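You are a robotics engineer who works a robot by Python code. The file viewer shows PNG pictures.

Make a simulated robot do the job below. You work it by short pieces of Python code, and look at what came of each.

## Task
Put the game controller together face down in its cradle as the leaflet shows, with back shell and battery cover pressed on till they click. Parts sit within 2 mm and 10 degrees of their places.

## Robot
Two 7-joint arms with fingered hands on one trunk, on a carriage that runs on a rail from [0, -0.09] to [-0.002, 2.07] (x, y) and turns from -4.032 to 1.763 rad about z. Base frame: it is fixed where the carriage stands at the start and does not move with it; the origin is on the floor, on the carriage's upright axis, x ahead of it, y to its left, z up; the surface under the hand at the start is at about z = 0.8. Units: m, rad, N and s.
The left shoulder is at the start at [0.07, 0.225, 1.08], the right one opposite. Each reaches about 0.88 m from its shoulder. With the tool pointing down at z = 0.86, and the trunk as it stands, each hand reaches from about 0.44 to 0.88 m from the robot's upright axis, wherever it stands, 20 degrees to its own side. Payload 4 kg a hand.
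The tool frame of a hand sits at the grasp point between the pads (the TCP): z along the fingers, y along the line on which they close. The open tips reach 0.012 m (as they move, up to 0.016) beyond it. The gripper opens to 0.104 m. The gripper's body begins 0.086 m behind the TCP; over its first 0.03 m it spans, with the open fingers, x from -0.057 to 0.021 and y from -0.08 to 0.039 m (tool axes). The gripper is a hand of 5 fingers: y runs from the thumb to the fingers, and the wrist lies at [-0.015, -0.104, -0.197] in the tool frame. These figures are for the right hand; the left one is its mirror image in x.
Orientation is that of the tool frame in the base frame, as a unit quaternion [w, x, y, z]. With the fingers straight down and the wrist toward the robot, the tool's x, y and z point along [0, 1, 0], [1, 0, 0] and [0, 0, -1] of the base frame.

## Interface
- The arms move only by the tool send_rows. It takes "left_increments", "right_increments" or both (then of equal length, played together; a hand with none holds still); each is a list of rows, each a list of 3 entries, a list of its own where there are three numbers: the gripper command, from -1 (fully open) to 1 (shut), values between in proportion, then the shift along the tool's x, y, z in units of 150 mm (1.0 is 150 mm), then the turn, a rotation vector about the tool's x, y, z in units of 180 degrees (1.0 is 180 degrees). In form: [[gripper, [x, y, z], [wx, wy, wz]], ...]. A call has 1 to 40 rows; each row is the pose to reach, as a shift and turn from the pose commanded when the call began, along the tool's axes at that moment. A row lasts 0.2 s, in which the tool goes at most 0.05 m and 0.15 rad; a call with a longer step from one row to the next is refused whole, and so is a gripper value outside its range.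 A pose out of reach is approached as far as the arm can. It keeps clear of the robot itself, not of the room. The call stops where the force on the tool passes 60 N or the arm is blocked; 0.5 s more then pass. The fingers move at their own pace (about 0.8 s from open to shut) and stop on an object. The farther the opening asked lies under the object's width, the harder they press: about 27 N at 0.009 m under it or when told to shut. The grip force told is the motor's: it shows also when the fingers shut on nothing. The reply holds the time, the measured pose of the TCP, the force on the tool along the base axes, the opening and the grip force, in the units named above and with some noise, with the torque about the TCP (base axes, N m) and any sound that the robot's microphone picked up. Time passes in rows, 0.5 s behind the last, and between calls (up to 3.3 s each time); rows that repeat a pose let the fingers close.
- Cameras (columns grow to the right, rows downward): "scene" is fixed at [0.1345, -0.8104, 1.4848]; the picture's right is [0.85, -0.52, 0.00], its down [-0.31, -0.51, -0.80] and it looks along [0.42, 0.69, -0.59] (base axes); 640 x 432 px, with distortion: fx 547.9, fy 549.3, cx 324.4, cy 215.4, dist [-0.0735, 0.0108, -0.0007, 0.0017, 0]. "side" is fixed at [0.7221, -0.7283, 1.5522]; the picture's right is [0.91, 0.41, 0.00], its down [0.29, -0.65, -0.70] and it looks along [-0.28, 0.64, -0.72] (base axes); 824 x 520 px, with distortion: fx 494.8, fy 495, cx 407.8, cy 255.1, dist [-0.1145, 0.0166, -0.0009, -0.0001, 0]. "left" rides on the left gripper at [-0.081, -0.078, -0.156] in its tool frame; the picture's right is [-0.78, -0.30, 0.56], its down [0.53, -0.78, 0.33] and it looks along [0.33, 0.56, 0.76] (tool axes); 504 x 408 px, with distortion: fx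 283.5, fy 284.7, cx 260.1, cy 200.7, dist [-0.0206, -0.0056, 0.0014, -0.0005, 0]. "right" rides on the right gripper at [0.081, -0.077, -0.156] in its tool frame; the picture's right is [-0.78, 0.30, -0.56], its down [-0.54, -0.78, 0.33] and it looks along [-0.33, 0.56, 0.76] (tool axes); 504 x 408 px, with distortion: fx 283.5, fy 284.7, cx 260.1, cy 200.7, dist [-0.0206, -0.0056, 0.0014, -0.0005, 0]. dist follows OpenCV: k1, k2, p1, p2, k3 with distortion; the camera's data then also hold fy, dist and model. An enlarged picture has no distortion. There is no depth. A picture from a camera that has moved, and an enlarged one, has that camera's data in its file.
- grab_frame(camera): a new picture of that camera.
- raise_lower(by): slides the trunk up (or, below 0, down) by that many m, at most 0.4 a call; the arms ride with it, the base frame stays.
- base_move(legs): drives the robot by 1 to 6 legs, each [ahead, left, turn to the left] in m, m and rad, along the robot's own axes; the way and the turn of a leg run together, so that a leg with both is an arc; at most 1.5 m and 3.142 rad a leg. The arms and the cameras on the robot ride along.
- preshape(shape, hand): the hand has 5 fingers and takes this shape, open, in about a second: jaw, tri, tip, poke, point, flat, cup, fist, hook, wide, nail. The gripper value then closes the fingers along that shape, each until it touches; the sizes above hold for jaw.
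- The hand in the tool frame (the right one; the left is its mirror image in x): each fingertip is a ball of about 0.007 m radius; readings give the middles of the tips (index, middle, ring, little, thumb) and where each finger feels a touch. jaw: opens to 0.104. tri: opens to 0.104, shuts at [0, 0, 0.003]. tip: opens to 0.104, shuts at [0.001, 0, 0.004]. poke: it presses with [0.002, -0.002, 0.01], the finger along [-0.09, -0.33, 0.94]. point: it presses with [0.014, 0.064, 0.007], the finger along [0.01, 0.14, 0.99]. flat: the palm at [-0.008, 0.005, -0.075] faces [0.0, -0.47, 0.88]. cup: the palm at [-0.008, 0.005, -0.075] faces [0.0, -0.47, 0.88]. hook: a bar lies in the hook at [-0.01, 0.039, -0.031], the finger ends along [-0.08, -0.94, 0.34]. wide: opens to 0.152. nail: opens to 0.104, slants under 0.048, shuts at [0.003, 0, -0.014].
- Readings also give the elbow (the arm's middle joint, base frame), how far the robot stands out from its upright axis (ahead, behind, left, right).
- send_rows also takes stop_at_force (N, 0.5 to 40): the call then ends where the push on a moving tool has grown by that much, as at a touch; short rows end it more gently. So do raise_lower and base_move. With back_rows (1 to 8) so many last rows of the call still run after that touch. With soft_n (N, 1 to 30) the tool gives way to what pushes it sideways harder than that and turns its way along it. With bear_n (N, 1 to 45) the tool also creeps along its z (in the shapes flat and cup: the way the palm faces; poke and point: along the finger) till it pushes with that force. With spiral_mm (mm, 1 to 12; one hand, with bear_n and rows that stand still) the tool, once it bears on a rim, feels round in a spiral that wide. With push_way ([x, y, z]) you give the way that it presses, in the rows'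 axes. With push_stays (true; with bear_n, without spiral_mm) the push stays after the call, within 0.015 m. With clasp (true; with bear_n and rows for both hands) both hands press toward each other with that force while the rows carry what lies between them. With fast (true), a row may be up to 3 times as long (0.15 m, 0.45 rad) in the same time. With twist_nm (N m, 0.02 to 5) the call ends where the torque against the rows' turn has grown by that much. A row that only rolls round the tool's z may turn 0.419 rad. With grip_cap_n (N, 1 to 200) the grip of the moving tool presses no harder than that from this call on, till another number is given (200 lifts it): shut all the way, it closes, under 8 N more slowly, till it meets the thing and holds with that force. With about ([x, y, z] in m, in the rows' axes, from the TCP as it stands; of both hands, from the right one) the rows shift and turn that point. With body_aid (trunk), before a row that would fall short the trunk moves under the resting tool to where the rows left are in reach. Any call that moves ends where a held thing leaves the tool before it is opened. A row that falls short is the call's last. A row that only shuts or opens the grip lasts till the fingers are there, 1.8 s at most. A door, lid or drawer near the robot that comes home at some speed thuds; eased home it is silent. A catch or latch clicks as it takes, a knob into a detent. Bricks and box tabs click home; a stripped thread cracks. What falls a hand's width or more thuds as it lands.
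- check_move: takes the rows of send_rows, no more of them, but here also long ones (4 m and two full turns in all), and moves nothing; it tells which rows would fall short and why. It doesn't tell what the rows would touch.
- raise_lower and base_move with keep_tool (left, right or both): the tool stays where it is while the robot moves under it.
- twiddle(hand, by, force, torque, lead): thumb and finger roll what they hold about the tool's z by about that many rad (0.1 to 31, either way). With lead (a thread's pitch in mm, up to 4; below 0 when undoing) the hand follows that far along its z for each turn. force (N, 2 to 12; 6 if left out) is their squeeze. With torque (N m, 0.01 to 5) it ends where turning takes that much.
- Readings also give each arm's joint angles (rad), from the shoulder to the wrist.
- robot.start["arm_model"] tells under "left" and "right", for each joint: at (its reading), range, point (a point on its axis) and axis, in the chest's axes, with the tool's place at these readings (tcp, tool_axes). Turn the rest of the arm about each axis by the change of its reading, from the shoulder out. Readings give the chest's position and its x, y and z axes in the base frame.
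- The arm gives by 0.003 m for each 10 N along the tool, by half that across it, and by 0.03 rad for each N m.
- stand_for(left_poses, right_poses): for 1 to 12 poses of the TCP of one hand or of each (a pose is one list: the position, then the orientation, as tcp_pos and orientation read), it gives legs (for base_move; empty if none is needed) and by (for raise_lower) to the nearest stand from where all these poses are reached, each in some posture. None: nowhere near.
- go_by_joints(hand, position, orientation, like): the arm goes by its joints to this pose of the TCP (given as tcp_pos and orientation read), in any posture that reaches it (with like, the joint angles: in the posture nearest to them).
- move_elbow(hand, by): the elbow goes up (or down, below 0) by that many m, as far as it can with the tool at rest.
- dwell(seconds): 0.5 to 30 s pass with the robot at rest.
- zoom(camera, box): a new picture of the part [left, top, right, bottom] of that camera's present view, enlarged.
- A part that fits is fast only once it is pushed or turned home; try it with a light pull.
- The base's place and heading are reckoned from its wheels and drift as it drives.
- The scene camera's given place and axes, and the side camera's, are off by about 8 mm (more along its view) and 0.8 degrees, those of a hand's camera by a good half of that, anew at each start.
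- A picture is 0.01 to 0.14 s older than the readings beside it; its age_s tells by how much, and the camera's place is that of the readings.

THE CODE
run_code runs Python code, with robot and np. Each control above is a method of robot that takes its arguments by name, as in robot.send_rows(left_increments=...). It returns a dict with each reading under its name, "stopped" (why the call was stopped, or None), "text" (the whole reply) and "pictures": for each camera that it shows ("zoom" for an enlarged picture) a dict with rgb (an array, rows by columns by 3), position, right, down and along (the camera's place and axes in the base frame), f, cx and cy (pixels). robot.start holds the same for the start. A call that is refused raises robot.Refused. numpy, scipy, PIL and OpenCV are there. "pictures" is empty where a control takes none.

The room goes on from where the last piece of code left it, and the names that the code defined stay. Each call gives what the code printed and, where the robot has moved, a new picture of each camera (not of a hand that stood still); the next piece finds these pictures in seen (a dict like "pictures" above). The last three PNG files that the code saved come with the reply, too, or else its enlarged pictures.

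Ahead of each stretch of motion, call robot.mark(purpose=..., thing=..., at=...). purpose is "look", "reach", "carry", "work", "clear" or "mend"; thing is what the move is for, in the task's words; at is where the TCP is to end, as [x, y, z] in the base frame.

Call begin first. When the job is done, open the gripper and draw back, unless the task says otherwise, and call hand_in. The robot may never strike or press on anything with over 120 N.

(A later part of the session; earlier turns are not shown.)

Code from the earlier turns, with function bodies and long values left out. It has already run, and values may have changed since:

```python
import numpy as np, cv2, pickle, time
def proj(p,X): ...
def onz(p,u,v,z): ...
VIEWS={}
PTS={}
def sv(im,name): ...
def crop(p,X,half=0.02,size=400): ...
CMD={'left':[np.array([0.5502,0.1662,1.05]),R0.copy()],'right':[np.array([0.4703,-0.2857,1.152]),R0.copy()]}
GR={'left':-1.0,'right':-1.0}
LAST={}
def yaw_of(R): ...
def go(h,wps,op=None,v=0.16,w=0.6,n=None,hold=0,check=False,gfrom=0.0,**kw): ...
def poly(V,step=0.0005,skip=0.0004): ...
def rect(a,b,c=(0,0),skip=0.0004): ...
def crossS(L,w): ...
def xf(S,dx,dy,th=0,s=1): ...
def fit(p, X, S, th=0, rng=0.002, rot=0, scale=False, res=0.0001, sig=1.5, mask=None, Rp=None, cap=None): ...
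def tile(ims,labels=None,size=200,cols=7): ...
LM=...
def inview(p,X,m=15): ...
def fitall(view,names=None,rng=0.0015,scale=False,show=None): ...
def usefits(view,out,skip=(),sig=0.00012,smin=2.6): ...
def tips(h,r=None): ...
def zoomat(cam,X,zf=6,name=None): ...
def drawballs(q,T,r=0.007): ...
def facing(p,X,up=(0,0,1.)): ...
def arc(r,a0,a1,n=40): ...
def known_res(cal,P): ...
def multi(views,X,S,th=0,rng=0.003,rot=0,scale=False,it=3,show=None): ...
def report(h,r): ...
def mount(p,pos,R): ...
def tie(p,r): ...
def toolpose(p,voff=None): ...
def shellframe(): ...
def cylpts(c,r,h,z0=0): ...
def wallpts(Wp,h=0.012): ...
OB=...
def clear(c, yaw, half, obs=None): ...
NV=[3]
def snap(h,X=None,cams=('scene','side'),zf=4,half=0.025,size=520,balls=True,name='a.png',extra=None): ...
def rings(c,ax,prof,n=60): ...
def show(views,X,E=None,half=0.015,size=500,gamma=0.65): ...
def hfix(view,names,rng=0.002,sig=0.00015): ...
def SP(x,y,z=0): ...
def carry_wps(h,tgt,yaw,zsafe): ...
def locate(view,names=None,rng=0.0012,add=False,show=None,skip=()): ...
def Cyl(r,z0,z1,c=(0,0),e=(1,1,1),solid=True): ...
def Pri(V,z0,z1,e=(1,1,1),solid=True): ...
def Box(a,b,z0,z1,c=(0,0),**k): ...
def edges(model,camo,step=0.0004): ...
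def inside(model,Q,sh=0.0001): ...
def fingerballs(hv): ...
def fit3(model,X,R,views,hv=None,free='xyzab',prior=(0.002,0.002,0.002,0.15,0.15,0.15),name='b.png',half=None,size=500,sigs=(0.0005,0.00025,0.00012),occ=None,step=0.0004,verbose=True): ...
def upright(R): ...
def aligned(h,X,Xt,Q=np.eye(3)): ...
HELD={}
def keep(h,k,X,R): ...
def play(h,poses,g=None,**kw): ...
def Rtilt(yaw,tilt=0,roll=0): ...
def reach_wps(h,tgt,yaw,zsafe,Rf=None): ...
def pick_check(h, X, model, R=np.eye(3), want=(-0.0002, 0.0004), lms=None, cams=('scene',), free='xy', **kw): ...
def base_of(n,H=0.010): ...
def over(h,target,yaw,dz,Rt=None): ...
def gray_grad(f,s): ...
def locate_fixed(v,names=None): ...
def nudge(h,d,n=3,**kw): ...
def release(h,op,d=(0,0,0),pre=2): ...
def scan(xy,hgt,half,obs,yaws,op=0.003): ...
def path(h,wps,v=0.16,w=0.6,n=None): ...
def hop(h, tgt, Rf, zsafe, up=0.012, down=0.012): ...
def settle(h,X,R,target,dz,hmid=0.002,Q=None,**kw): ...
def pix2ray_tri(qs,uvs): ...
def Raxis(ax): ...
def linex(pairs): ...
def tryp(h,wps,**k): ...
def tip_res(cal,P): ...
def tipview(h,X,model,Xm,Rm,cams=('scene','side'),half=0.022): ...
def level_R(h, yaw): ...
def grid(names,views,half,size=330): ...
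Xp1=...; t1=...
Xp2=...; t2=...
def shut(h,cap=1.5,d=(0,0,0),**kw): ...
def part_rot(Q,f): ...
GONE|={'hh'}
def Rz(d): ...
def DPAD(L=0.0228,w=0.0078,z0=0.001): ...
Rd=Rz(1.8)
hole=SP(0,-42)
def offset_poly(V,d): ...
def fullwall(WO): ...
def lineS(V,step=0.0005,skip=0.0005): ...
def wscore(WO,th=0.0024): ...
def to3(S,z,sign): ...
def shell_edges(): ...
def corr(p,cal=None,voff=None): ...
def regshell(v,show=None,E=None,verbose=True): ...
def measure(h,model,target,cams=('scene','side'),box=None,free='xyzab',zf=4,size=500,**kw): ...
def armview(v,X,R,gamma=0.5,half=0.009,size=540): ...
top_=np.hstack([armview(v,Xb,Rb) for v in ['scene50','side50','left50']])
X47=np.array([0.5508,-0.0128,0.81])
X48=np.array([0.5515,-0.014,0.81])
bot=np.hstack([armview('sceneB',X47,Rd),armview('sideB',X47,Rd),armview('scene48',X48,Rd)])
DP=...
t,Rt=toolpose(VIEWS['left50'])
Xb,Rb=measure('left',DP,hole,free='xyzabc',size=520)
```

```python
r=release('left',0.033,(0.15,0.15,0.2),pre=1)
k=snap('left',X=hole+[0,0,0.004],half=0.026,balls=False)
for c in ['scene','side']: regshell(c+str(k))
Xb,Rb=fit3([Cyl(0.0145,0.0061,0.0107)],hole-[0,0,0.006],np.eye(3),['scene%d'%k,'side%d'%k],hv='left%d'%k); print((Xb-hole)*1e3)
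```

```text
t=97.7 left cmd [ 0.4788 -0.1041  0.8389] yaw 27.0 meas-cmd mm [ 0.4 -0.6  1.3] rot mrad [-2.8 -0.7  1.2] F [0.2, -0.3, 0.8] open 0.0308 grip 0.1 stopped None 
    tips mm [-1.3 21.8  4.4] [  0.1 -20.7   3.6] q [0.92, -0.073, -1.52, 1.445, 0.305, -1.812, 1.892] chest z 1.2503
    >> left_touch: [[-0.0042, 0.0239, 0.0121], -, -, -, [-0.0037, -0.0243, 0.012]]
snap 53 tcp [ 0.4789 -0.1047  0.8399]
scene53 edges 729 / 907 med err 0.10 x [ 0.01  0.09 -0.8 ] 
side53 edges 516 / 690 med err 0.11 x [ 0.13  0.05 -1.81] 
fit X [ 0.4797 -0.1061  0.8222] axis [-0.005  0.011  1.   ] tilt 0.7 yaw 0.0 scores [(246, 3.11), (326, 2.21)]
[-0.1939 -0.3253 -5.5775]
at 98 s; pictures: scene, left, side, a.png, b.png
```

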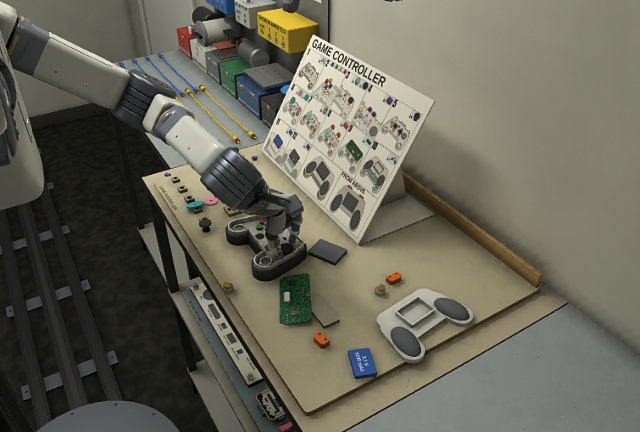

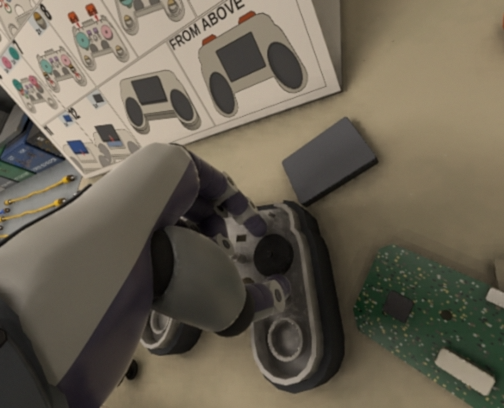

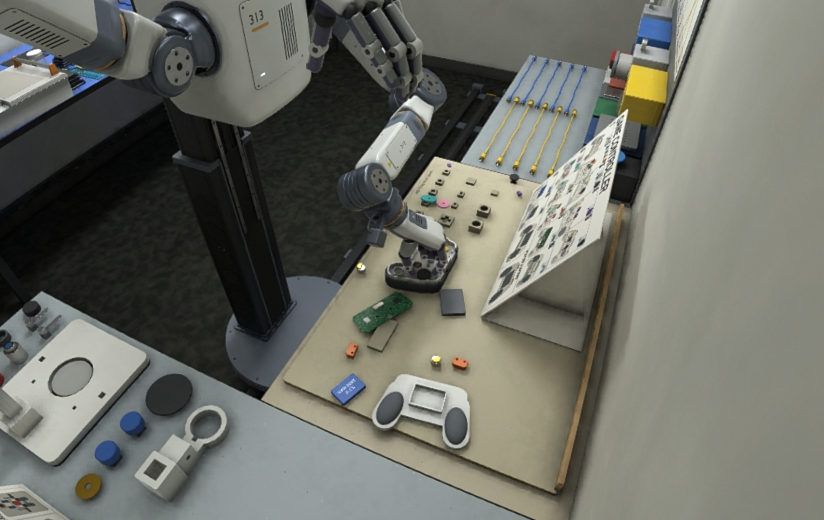

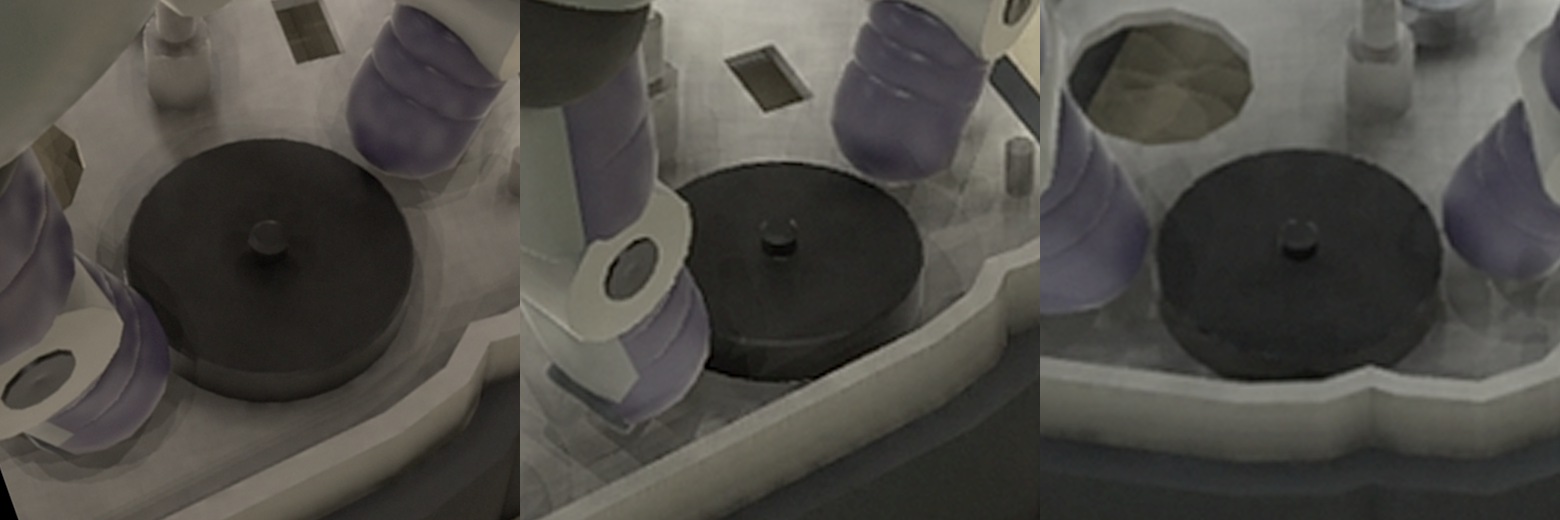

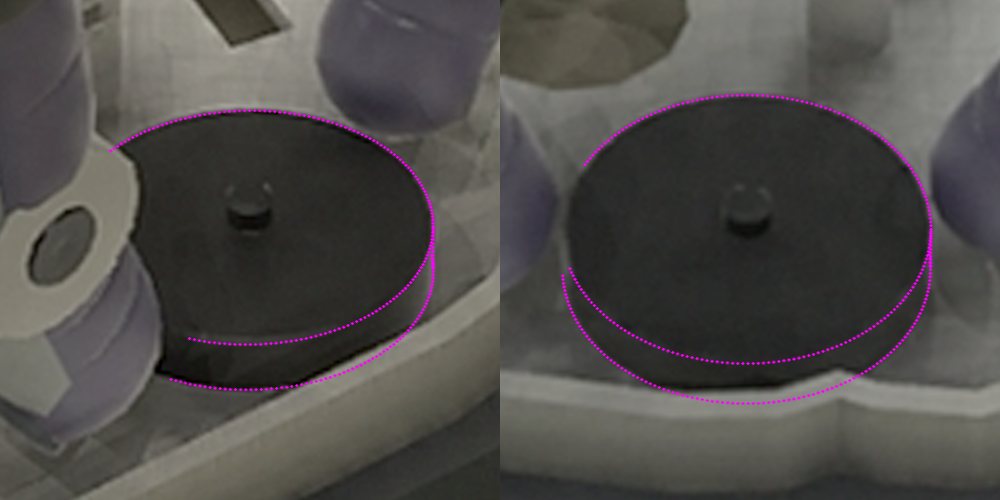

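```python
import inspect
GONE|={'cross'}
names=['Rdown','Rtilt','level_R','g_of','rows_to','play','go','hop','over','tryp','shut','settle','aligned','upright','part_rot','nudge','release','snap','pick_check','measure','fit3','Cyl','Box','Pri','clear','scan','cylpts','locate','regshell','show','orthoc','sv','tile','multi','fit','zoomat','addview','tie','toolpose','crop','keep','BA','SP','mosaic','Z','tri','onz','proj','ray','report','ik','fk']
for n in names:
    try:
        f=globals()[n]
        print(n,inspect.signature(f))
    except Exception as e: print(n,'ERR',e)
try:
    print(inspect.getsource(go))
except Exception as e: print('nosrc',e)
print(list(OB.keys())); print(GONE); print(list(VIEWS.keys())[-30:]); print(CMD, GR, NV)
```

```text
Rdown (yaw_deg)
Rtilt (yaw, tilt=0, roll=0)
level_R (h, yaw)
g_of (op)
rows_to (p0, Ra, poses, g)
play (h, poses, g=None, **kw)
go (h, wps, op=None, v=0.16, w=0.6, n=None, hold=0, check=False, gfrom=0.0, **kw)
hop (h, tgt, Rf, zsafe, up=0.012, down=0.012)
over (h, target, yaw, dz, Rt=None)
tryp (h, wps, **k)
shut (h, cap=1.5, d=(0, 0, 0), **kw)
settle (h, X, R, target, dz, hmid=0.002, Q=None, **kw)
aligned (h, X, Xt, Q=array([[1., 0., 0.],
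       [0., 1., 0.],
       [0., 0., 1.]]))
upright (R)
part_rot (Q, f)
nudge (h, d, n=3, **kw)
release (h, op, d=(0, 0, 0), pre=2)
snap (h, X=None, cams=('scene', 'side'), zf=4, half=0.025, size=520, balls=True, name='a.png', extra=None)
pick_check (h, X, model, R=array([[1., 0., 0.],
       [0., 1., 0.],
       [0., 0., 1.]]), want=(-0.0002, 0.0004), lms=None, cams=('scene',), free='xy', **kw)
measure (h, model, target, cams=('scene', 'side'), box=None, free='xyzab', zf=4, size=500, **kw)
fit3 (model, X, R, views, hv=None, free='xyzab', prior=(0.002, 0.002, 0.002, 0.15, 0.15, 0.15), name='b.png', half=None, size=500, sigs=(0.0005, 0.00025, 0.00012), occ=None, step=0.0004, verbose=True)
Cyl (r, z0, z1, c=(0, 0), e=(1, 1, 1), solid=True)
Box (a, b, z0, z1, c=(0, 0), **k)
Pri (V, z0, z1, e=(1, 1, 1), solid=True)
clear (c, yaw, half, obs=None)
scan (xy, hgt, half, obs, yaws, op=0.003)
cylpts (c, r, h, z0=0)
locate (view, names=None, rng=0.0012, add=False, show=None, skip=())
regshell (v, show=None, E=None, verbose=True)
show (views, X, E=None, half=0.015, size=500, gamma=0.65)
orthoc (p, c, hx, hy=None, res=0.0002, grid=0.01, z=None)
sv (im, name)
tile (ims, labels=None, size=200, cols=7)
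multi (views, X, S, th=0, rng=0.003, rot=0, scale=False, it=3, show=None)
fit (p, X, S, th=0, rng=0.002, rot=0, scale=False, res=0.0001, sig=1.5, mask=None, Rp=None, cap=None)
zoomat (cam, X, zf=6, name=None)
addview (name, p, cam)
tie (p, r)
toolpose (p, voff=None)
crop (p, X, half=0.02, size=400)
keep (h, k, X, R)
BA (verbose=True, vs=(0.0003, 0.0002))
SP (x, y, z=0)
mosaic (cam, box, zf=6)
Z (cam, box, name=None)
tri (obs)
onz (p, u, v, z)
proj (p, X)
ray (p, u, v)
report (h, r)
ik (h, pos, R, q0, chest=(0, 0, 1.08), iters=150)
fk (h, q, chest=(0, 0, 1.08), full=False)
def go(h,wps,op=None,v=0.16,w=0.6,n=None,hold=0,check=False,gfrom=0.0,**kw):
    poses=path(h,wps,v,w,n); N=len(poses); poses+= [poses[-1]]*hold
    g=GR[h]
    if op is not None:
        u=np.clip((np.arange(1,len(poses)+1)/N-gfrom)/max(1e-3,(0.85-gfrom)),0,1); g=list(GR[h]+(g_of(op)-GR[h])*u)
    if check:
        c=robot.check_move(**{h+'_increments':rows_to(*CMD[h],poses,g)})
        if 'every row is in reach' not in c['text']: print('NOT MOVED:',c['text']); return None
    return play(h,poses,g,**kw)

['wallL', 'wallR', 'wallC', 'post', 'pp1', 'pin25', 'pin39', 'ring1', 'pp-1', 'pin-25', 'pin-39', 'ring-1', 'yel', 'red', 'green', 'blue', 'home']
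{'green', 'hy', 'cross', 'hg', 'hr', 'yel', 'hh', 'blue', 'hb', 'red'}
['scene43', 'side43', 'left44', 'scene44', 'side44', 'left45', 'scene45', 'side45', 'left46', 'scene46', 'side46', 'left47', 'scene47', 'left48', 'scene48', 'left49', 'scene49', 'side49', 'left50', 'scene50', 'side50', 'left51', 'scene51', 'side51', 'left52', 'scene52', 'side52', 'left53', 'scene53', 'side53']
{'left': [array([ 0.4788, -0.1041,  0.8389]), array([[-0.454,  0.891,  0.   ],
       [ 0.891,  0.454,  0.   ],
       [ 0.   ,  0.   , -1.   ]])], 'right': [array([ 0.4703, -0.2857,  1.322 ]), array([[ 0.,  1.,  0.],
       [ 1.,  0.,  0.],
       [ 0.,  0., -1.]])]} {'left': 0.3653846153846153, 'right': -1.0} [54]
at 98 s; pictures: none, as the robot has not moved
```

```python
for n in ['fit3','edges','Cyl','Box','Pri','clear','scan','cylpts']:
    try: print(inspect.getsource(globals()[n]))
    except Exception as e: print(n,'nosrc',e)
print(LM); print({k:np.round(v,4).tolist() for k,v in PTS.items()})
sv(VIEWS['sideB']['rgb'],'a.png'); print(VIEWS['sideB']['rgb'].shape, VIEWS['sceneB']['rgb'].shape, VIEWS['leftB']['rgb'].shape)
```

```text
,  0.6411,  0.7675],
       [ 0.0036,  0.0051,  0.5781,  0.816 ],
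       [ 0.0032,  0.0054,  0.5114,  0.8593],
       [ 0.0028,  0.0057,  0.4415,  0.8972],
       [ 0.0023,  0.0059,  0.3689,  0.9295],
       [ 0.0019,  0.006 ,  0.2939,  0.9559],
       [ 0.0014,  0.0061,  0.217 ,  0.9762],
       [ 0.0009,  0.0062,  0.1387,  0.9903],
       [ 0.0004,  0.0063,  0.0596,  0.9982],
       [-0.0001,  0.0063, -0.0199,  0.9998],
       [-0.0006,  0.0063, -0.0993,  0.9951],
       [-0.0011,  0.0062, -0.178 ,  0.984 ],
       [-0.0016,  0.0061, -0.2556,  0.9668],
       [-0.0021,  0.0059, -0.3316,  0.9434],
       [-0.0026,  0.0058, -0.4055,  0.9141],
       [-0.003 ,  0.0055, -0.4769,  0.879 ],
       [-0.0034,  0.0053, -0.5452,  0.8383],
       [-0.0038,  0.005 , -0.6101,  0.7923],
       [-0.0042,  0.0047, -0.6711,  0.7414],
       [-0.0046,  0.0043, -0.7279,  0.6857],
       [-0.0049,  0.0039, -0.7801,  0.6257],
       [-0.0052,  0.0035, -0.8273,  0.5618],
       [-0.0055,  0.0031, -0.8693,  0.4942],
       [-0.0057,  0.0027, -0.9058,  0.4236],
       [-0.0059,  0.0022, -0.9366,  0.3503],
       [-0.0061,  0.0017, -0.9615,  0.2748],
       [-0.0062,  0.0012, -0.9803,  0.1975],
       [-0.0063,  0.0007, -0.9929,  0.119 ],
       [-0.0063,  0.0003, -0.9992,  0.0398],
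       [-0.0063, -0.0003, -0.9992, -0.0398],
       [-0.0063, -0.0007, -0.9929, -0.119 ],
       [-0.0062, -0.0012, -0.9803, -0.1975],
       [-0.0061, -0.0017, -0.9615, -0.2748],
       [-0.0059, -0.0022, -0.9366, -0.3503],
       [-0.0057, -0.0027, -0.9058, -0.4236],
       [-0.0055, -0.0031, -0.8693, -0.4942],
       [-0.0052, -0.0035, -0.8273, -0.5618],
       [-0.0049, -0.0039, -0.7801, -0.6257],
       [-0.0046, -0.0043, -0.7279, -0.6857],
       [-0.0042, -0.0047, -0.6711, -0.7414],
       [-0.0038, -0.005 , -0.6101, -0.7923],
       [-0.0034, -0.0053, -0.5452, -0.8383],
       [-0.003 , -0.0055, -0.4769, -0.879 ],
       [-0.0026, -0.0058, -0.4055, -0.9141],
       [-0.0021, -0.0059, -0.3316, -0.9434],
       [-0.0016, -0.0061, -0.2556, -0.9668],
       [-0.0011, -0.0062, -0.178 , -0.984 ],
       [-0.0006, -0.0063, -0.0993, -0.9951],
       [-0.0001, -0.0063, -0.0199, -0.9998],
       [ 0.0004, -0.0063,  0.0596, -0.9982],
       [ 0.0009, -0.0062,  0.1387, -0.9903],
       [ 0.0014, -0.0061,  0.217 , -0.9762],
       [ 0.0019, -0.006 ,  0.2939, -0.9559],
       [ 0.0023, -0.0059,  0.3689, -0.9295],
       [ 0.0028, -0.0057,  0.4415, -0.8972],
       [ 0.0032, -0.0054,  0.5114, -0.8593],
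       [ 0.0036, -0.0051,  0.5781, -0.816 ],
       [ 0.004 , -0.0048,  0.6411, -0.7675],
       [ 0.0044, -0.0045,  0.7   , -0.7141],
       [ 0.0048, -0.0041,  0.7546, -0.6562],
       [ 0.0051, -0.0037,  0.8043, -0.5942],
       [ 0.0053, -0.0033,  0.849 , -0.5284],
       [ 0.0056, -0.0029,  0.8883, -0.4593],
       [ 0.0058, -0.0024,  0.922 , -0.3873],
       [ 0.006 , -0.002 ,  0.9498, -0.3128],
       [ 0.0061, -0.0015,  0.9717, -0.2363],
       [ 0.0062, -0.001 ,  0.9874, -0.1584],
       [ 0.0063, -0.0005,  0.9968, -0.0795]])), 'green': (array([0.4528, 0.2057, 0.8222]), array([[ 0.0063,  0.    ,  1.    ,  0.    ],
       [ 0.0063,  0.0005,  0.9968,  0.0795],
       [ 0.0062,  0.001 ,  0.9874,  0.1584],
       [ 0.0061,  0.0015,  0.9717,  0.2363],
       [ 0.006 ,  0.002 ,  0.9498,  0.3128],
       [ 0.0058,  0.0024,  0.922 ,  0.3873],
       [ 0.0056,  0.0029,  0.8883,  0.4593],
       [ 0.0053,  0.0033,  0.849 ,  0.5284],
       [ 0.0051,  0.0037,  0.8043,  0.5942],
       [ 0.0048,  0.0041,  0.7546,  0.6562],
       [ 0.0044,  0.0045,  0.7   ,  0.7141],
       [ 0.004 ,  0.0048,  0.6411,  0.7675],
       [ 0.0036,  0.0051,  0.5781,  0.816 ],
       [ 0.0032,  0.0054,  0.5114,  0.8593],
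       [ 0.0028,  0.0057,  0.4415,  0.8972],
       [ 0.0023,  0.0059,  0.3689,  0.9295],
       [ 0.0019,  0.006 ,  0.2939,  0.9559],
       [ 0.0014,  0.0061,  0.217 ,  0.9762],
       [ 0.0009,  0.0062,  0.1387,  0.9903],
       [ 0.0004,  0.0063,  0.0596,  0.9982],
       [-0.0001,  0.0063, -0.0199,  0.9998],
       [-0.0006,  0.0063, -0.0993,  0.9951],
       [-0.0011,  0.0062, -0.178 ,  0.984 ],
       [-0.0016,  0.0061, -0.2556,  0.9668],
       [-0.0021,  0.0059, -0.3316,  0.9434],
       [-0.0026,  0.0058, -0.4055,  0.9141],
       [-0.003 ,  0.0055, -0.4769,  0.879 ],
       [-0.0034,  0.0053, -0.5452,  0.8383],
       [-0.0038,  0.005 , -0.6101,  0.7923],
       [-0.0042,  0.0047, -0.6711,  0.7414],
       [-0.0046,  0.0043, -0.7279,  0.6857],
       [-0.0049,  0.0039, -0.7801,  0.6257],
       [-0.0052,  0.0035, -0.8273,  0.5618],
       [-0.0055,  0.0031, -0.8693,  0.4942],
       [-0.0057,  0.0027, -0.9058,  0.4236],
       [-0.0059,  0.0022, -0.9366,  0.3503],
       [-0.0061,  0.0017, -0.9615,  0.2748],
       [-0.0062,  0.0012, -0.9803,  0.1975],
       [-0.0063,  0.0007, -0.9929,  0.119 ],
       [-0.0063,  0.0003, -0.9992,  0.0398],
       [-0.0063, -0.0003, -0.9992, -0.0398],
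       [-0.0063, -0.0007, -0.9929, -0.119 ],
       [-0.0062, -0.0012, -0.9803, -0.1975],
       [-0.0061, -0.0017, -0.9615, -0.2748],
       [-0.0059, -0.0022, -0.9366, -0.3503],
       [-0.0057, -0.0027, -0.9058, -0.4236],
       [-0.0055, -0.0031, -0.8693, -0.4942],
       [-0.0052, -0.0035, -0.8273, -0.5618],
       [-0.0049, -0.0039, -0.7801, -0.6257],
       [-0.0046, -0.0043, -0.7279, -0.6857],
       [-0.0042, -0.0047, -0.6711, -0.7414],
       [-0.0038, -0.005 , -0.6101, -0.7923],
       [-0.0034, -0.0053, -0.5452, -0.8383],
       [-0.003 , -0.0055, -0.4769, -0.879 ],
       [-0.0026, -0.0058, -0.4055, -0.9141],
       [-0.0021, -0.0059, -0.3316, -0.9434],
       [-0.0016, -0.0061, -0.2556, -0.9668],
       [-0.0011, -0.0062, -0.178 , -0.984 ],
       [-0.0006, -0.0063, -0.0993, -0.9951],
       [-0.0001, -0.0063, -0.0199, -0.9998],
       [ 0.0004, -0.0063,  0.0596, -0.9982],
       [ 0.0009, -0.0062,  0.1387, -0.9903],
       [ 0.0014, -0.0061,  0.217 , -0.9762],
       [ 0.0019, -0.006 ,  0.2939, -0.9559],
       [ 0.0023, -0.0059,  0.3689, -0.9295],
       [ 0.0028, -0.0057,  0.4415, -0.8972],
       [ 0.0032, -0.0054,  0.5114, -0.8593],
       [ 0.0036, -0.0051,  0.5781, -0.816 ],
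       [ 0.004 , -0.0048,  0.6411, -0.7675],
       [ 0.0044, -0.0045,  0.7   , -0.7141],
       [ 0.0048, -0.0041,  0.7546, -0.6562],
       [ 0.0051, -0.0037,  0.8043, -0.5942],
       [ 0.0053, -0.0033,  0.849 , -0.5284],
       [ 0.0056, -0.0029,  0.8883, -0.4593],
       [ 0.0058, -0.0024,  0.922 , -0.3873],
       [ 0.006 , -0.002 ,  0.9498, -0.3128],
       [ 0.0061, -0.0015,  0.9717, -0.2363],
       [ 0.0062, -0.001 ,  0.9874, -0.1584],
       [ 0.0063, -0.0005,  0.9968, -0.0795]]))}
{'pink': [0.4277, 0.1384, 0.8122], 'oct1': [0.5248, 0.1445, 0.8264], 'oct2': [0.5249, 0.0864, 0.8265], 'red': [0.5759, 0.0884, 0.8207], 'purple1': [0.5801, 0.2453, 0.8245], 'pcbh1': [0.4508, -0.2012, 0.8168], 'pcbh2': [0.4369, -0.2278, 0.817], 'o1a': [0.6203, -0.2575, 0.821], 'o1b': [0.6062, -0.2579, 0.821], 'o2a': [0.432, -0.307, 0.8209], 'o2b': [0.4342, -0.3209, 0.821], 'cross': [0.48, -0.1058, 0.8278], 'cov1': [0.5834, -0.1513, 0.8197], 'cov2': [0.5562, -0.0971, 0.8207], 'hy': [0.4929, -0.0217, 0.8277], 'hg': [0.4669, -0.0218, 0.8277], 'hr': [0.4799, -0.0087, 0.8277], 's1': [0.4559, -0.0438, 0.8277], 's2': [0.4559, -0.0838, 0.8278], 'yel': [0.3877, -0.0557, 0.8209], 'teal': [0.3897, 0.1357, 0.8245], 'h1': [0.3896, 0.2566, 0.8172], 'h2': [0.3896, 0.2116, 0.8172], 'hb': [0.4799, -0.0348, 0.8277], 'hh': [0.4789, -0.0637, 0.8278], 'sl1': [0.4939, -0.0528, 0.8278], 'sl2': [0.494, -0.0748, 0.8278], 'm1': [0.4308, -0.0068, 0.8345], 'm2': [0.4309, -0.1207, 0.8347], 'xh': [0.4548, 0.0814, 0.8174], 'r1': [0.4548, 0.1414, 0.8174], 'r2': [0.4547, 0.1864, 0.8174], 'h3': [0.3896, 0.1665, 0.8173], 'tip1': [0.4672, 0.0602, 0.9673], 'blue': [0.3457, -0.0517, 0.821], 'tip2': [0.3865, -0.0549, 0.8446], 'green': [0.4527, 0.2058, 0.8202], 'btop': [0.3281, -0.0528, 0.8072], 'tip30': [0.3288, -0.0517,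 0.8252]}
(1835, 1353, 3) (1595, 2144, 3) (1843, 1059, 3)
at 98 s; pictures: a.png
```

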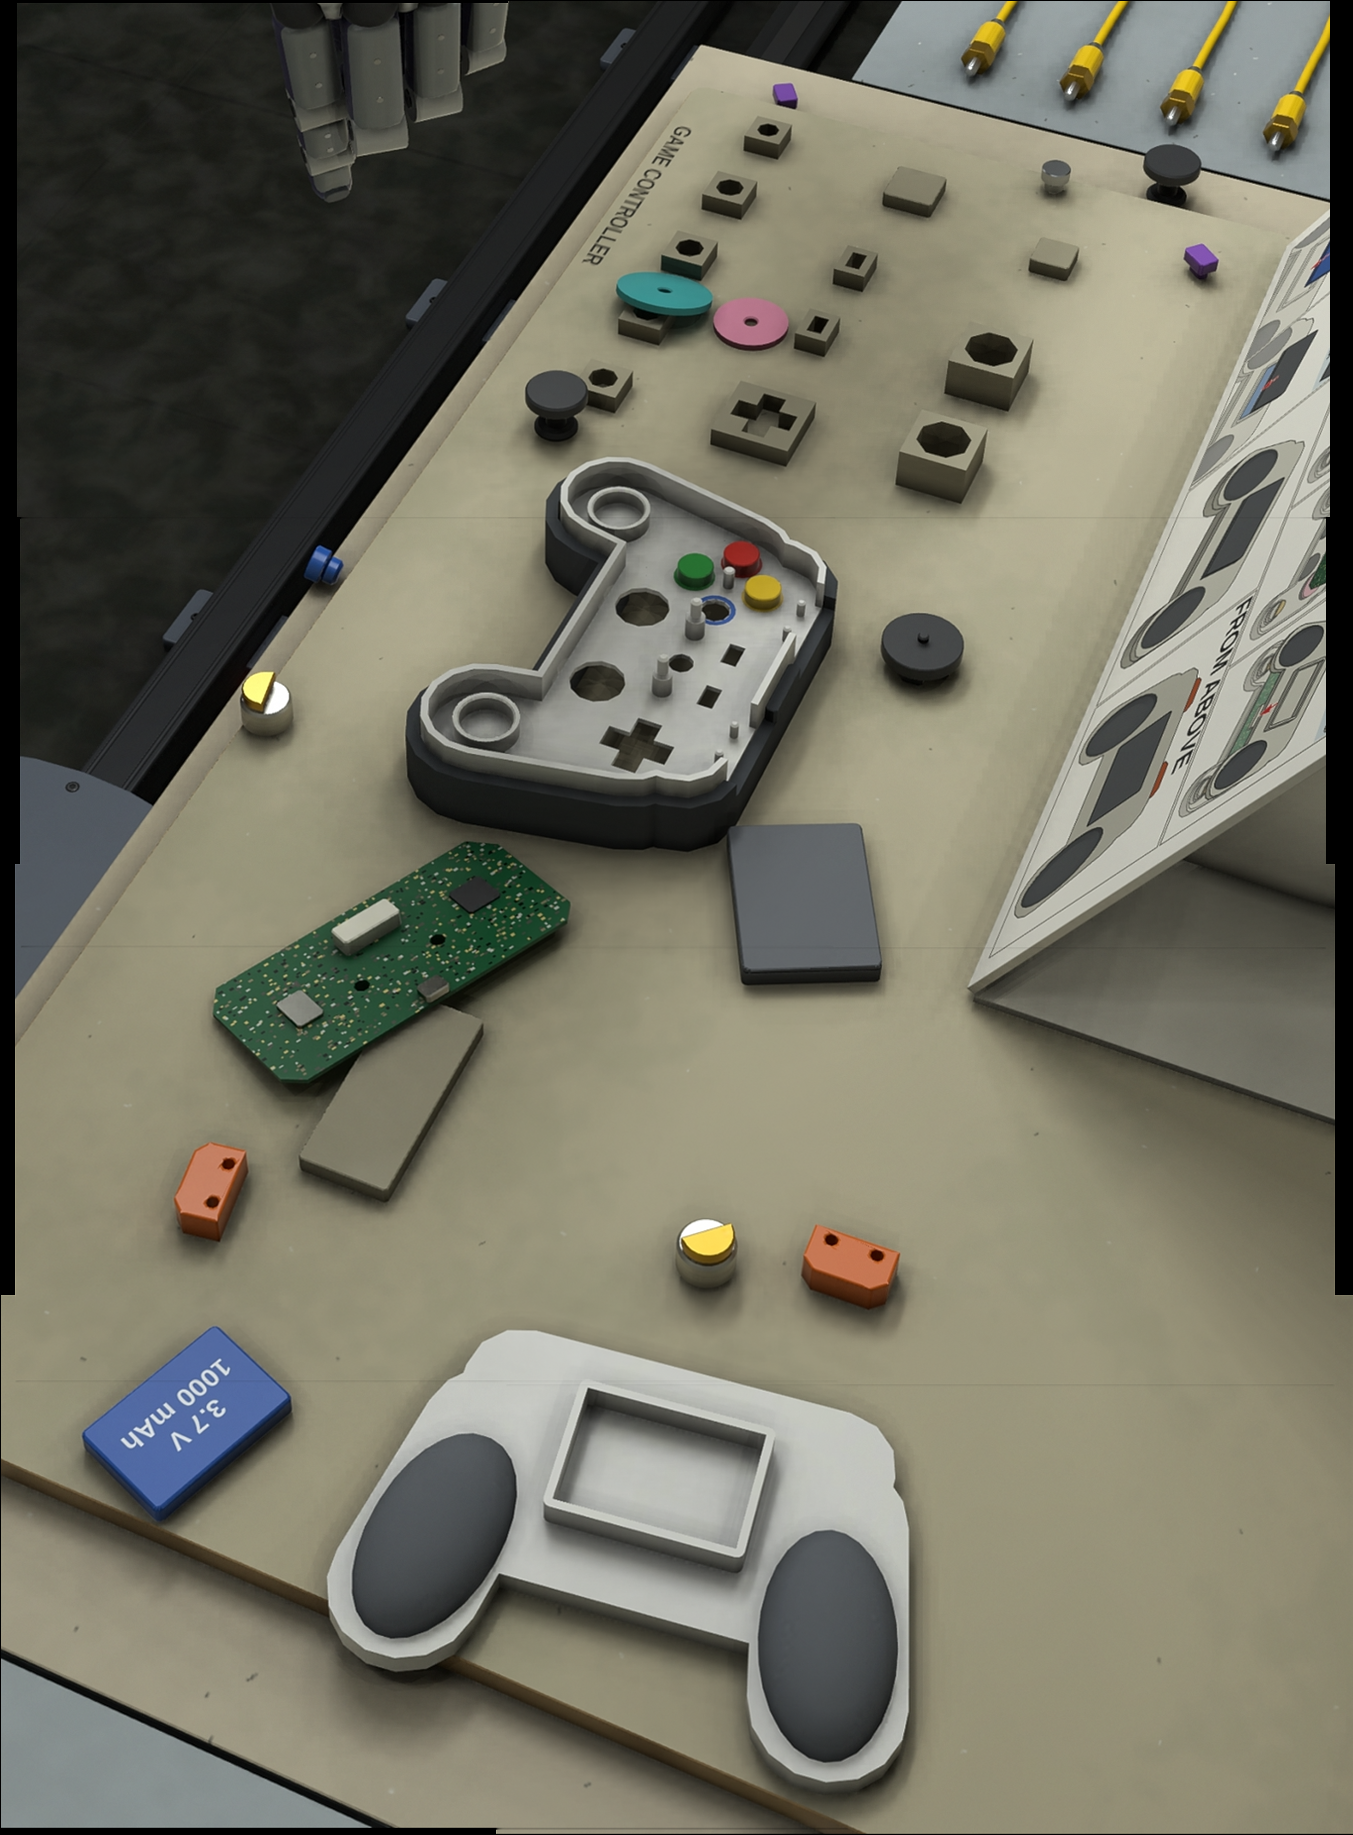

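```python
OB['dpad']=cylpts((0,-0.042),0.0145,0.005)
for i,X in enumerate([Xp1,Xp2]):
    for c in ['scene','side']: zoomat(c,X,6,f'{c}P{i+1}')
vs1=['sceneP1','sideP1','left0','left1']; 
def vis(v,X):
    p=corr(VIEWS[v]); u,w=proj(p,X)[0]; H,W=p['rgb'].shape[:2]; d=np.linalg.norm(np.array(X)-p['position'])
    return (10<u<W-10 and 10<w<H-10 and (np.array(X)-p['position'])@p['along']>0), p['f']/d/1000
for X in [Xp1,Xp2]:
    print([(v,round(vis(v,X)[1],1)) for v in VIEWS if vis(v,X)[0] and v.startswith('left')])
a=show(['sceneP1','sideP1'],np.array(Xp1)-[0,0,0.004],half=0.014); b=show(['sceneP2','sideP2'],np.array(Xp2)-[0,0,0.004],half=0.014)
sv(np.vstack([a,b]),'a.png'); print(Xp1,Xp2,t1,t2)
```

```text
[('left0', np.float64(3.9)), ('left1', np.float64(2.5))]
[]
[0.5827 0.2457 0.8194] [0.3827 0.2965 0.8094] 0.8483883435189415 0.5553596184984029
at 98 s; pictures: a.png
```

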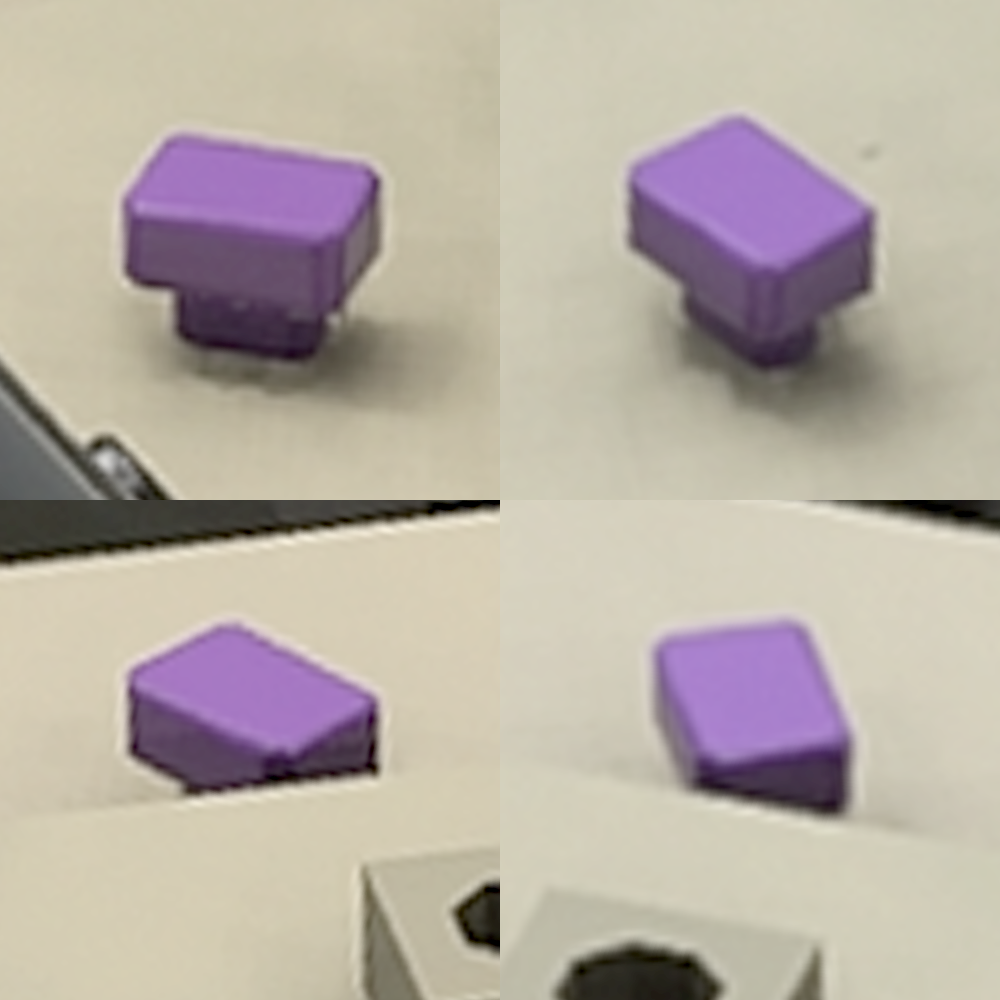

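```python
def PURm(a=0.0086,b=0.0122,z0=0.0055,z1=0.010,sa=0.0044,sb=0.0084): return [Box(a,b,z0,z1),Box(sa,sb,0,z0,e=(1,0,1))]
PUR=PURm()
X1,R1=fit3(PUR,[0.5827,0.2457,0.8097],Rz(48.6),['sceneP1','sideP1','left0'],free='xyzc',name='a.png')
X2,R2=fit3(PUR[:1],[0.3827,0.2965,0.7997],Rz(32),['sceneP2','sideP2'],free='xyzc',name='b.png')
```

```text
fit X [0.5829 0.2455 0.8096] axis [0. 0. 1.] tilt 0.0 yaw 48.8 scores [(236, 2.4), (233, 2.06), (211, 2.24)]
fit X [0.3826 0.297  0.7991] axis [0. 0. 1.] tilt 0.0 yaw 31.9 scores [(177, 2.71), (178, 2.39)]
at 98 s; pictures: a.png, b.png
```

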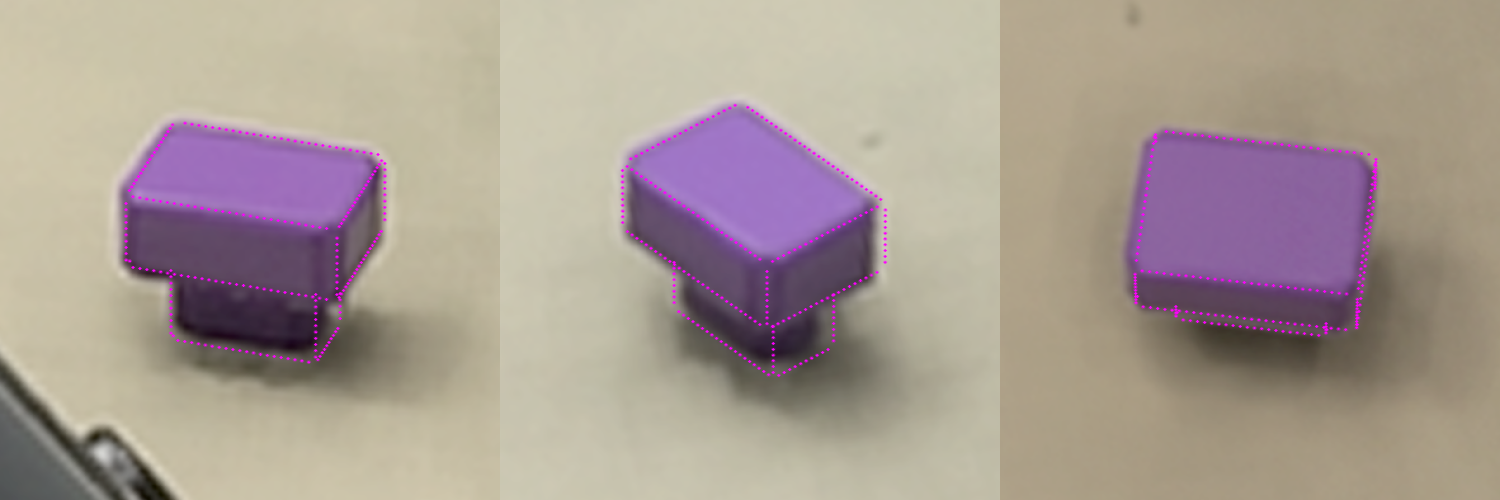

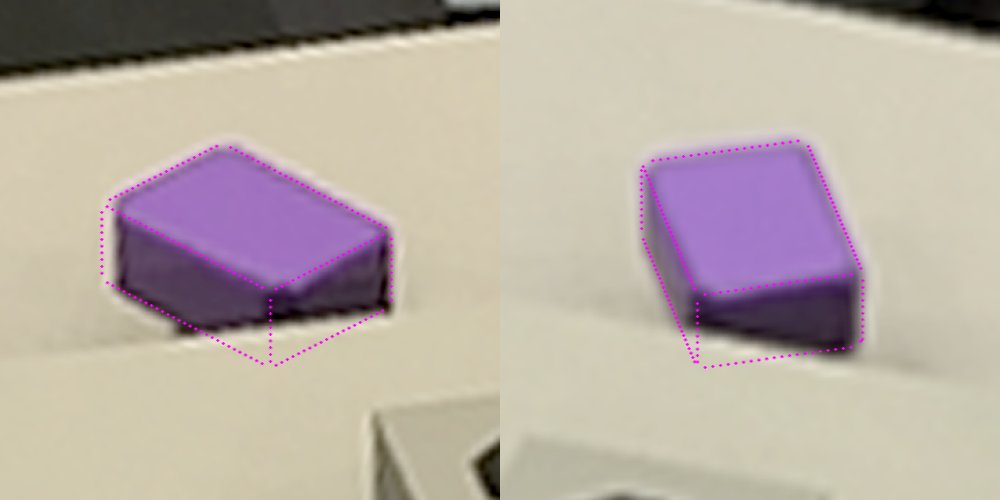

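```python
r=LAST['r']; t=np.array(r['left_tcp_pos']); Rt=CMD['left'][1]
print(np.array(r['left_fingertips'])*1e3)
ims=[]
for c in ['scene','side']:
    p=zoomat(c,t+[0,0.01,0.04],3,c+'H'); q=crop(p,t+[0,0.01,0.04],0.075,800); im=(255*(q['rgb']/255.)**0.6).astype(np.uint8)
    for u,v in proj(q,t+np.array(r['left_fingertips'])@Rt.T): cv2.circle(im,(int(u),int(v)),4,(255,0,255),-1)
    for g in range(0,800,100):
        cv2.line(im,(g,0),(g,8),(255,255,0),1); cv2.line(im,(0,g),(8,g),(255,255,0),1)
    ims.append(im); globals()['q'+c]=q
sv(np.hstack(ims),'a.png')
```

```text
[[ -1.3  21.8   4.4]
 [  8.7  -3.4 -52.7]
 [ 25.5  -5.6 -59.3]
 [ 36.6  -6.8 -66.1]
 [  0.1 -20.7   3.6]]
at 98 s; pictures: a.png
```

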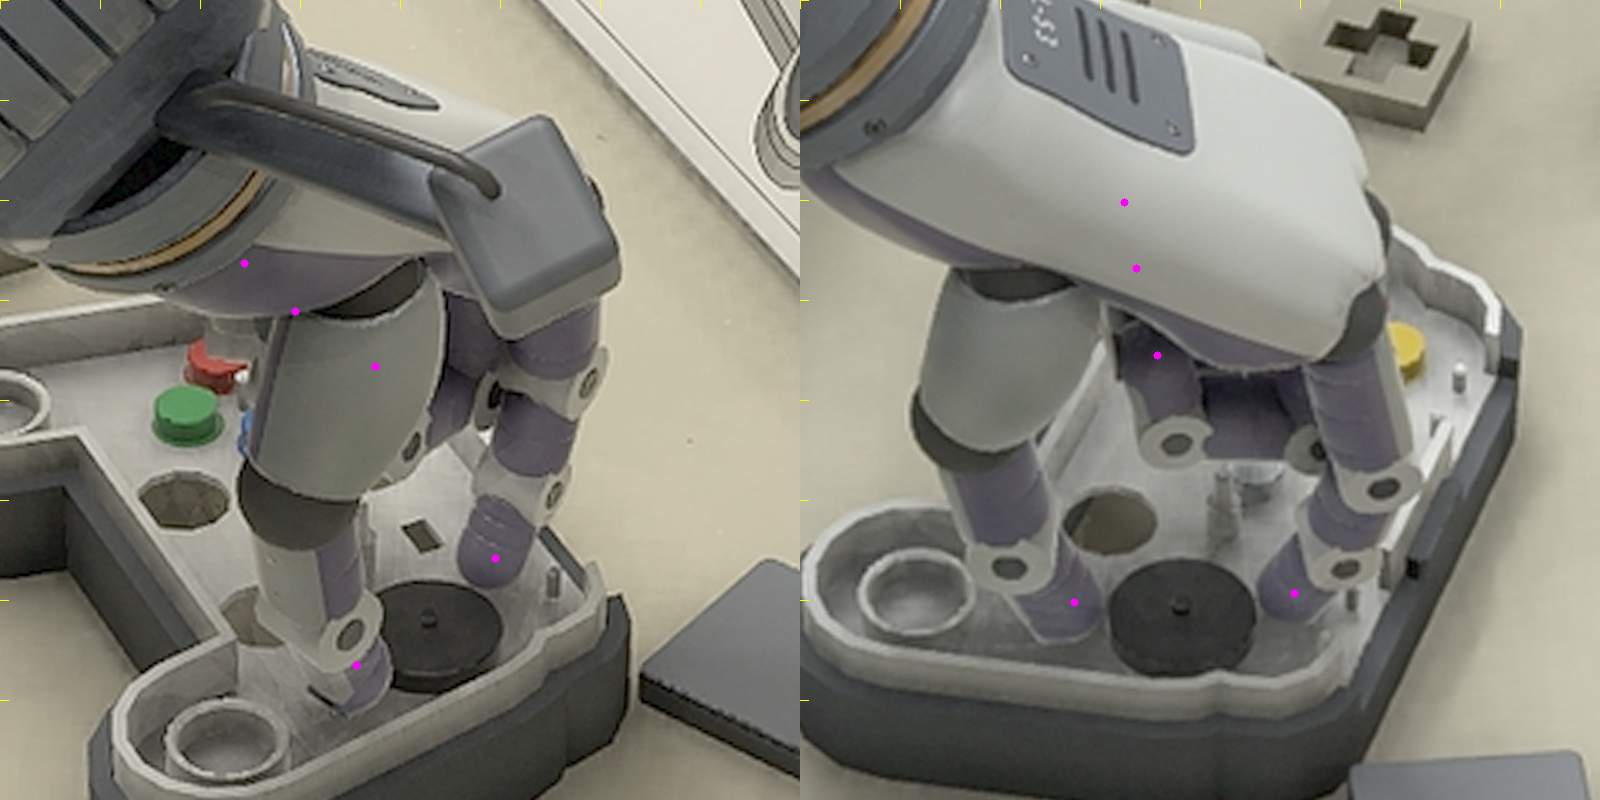

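```python
PUR=[Box(0.0086,0.0122,0.0052,0.010),Box(0.0044,0.0084,0.0012,0.0052,e=(0,0,1)),Box(0.003,0.007,0,0.0012,e=(1,0,0))]
X1,R1=fit3(PUR,[0.5829,0.2455,0.8097],Rz(48.8),['sceneP1','sideP1','left0'],free='xyzc',name=None)
print('leaflet foot',onz(corr(VIEWS['sideB']),1290,245,0.81),onz(corr(VIEWS['sideB']),968,990,0.81))
Rp=Rtilt(-41.2,0,11)
tgt=X1+[0,0,0.0092]-Rp@np.array([-0.0004,-0.0001,0.0038])
print(tgt)
robot.mark(purpose='reach',thing='first purple button',at=tgt.tolist())
W=hop('left',tgt,Rp,0.872,up=0.016,down=0.014)
r=go('left',W,op=0.021,gfrom=0.25,hold=2,check=True)
if r: d=pick_check('left',X1,PUR,R1,want=(-0.0004,-0.0001),cams=('scene','side'),half=0.022,free='xyc')
```

```text
fit X [0.5827 0.2454 0.8096] axis [0. 0. 1.] tilt 0.0 yaw 47.5 scores [(221, 2.68), (218, 2.36), (184, 2.16)]
leaflet foot [0.6129 0.2792 0.81  ] [ 0.6125 -0.1452  0.81  ]
[0.5826 0.2451 0.8226]
t=102.2 left cmd [0.5826 0.2451 0.8226] yaw -41.2 meas-cmd mm [-0.3 -1.1  0.4] rot mrad [-0.5 -1.7 -0.9] F [0.4, -0.8, -0.5] open 0.0222 grip 0.0 stopped None 
    tips mm [-0.3 18.   2.8] [  0.4 -18.6   2.8] q [1.297, 0.913, -1.888, 1.628, 0.869, -0.456, 0.386] chest z 1.2468
    >> left_mean force: [0.27, -0.42, -0.33] | right_mean force: [-0.14, -0.44, -0.24]
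fit X [0.582  0.245  0.8096] axis [0. 0. 1.] tilt 0.0 yaw 49.6 scores [(209, 1.75)]
view 54 part in tool mm [-2.39 -0.67 13.  ] seen-known [-0.72 -0.41  0.  ] tcp [0.5824 0.2445 0.8228] shift mm [-0.5   0.24  0.  ]
at 102 s; pictures: scene, left, side, a.png
```

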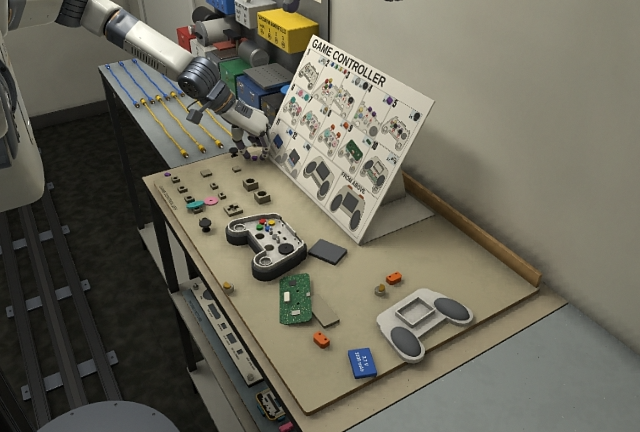

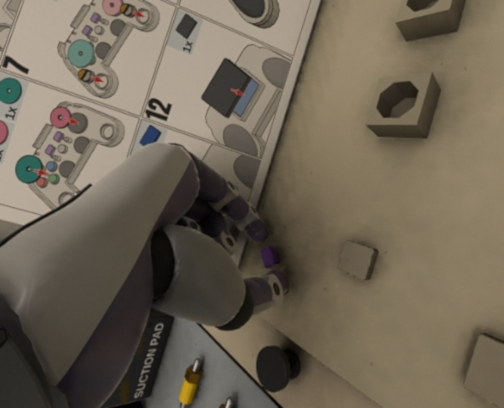

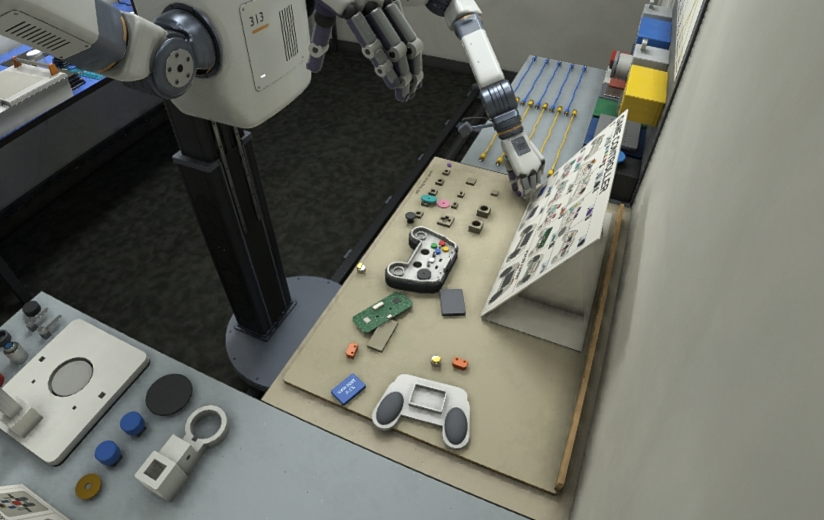

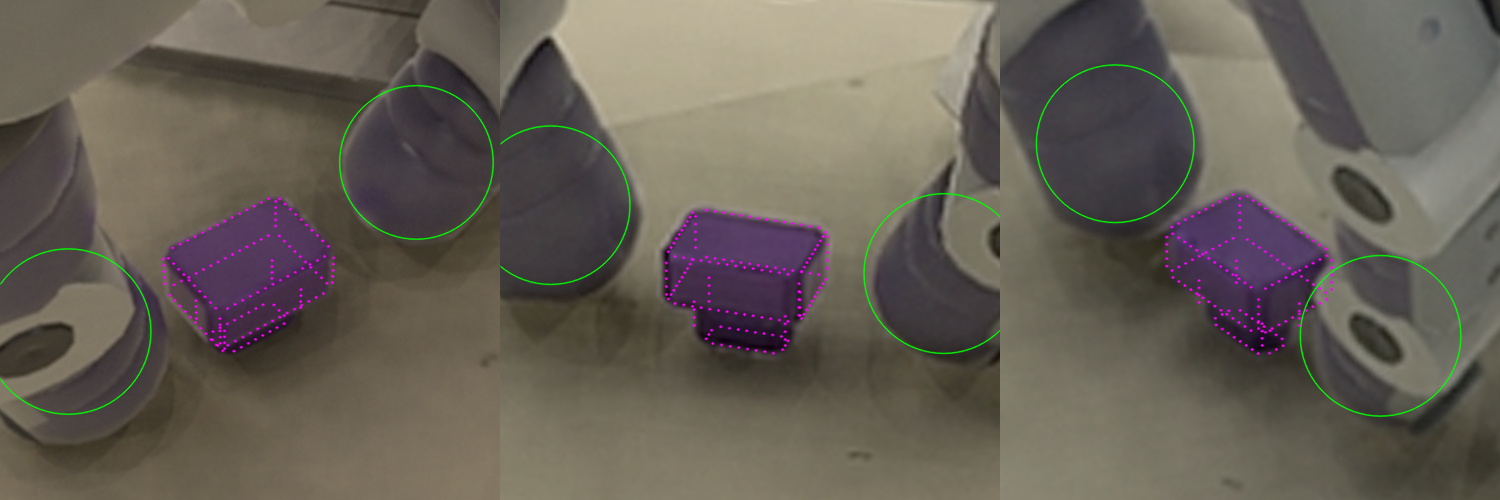

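```python
d=np.array([-0.0005,0.00024,-0.0009])
r=shut('left',1.5,d)
k=snap('left',X1+[0,0,0.006],half=0.02,balls=False)
X,R=fit3(PUR,X1,R1,[f'left{k}',f'scene{k}',f'side{k}'],hv=f'left{k}',free='xyzabc'); keep('left',k,X,R); print(HELD['left'][0]*1e3)
```

```text
t=103.8 left cmd [0.5821 0.2453 0.8217] yaw -41.2 meas-cmd mm [1.3 0.5 1.2] rot mrad [-2.3 -2.5 -1.1] F [-0.3, -1.0, 0.5] open 0.0104 grip 1.2 stopped None 
    tips mm [-1.3 12.7  4.2] [ -0.1 -11.4   2.9] q [1.297, 0.913, -1.888, 1.628, 0.869, -0.452, 0.384] chest z 1.2468
    >> left_mean force: [0.7, -0.7, 1.83] | left_touch: [[-0.0017, 0.0109, 0.007], -, -, -, [-0.0001, -0.0054, 0.004]] | right_mean force: [-0.11, -0.05, 0.18]
snap 55 tcp [0.5832 0.2457 0.8227]
fit X [0.5836 0.2453 0.8102] axis [ 0.068 -0.045  0.997] tilt 4.7 yaw 48.4 scores [(106, 1.69), (120, 2.4), (92, 1.53)]
[-2.4402  0.4335 12.3007]
at 104 s; pictures: scene, left, side, a.png, b.png
```

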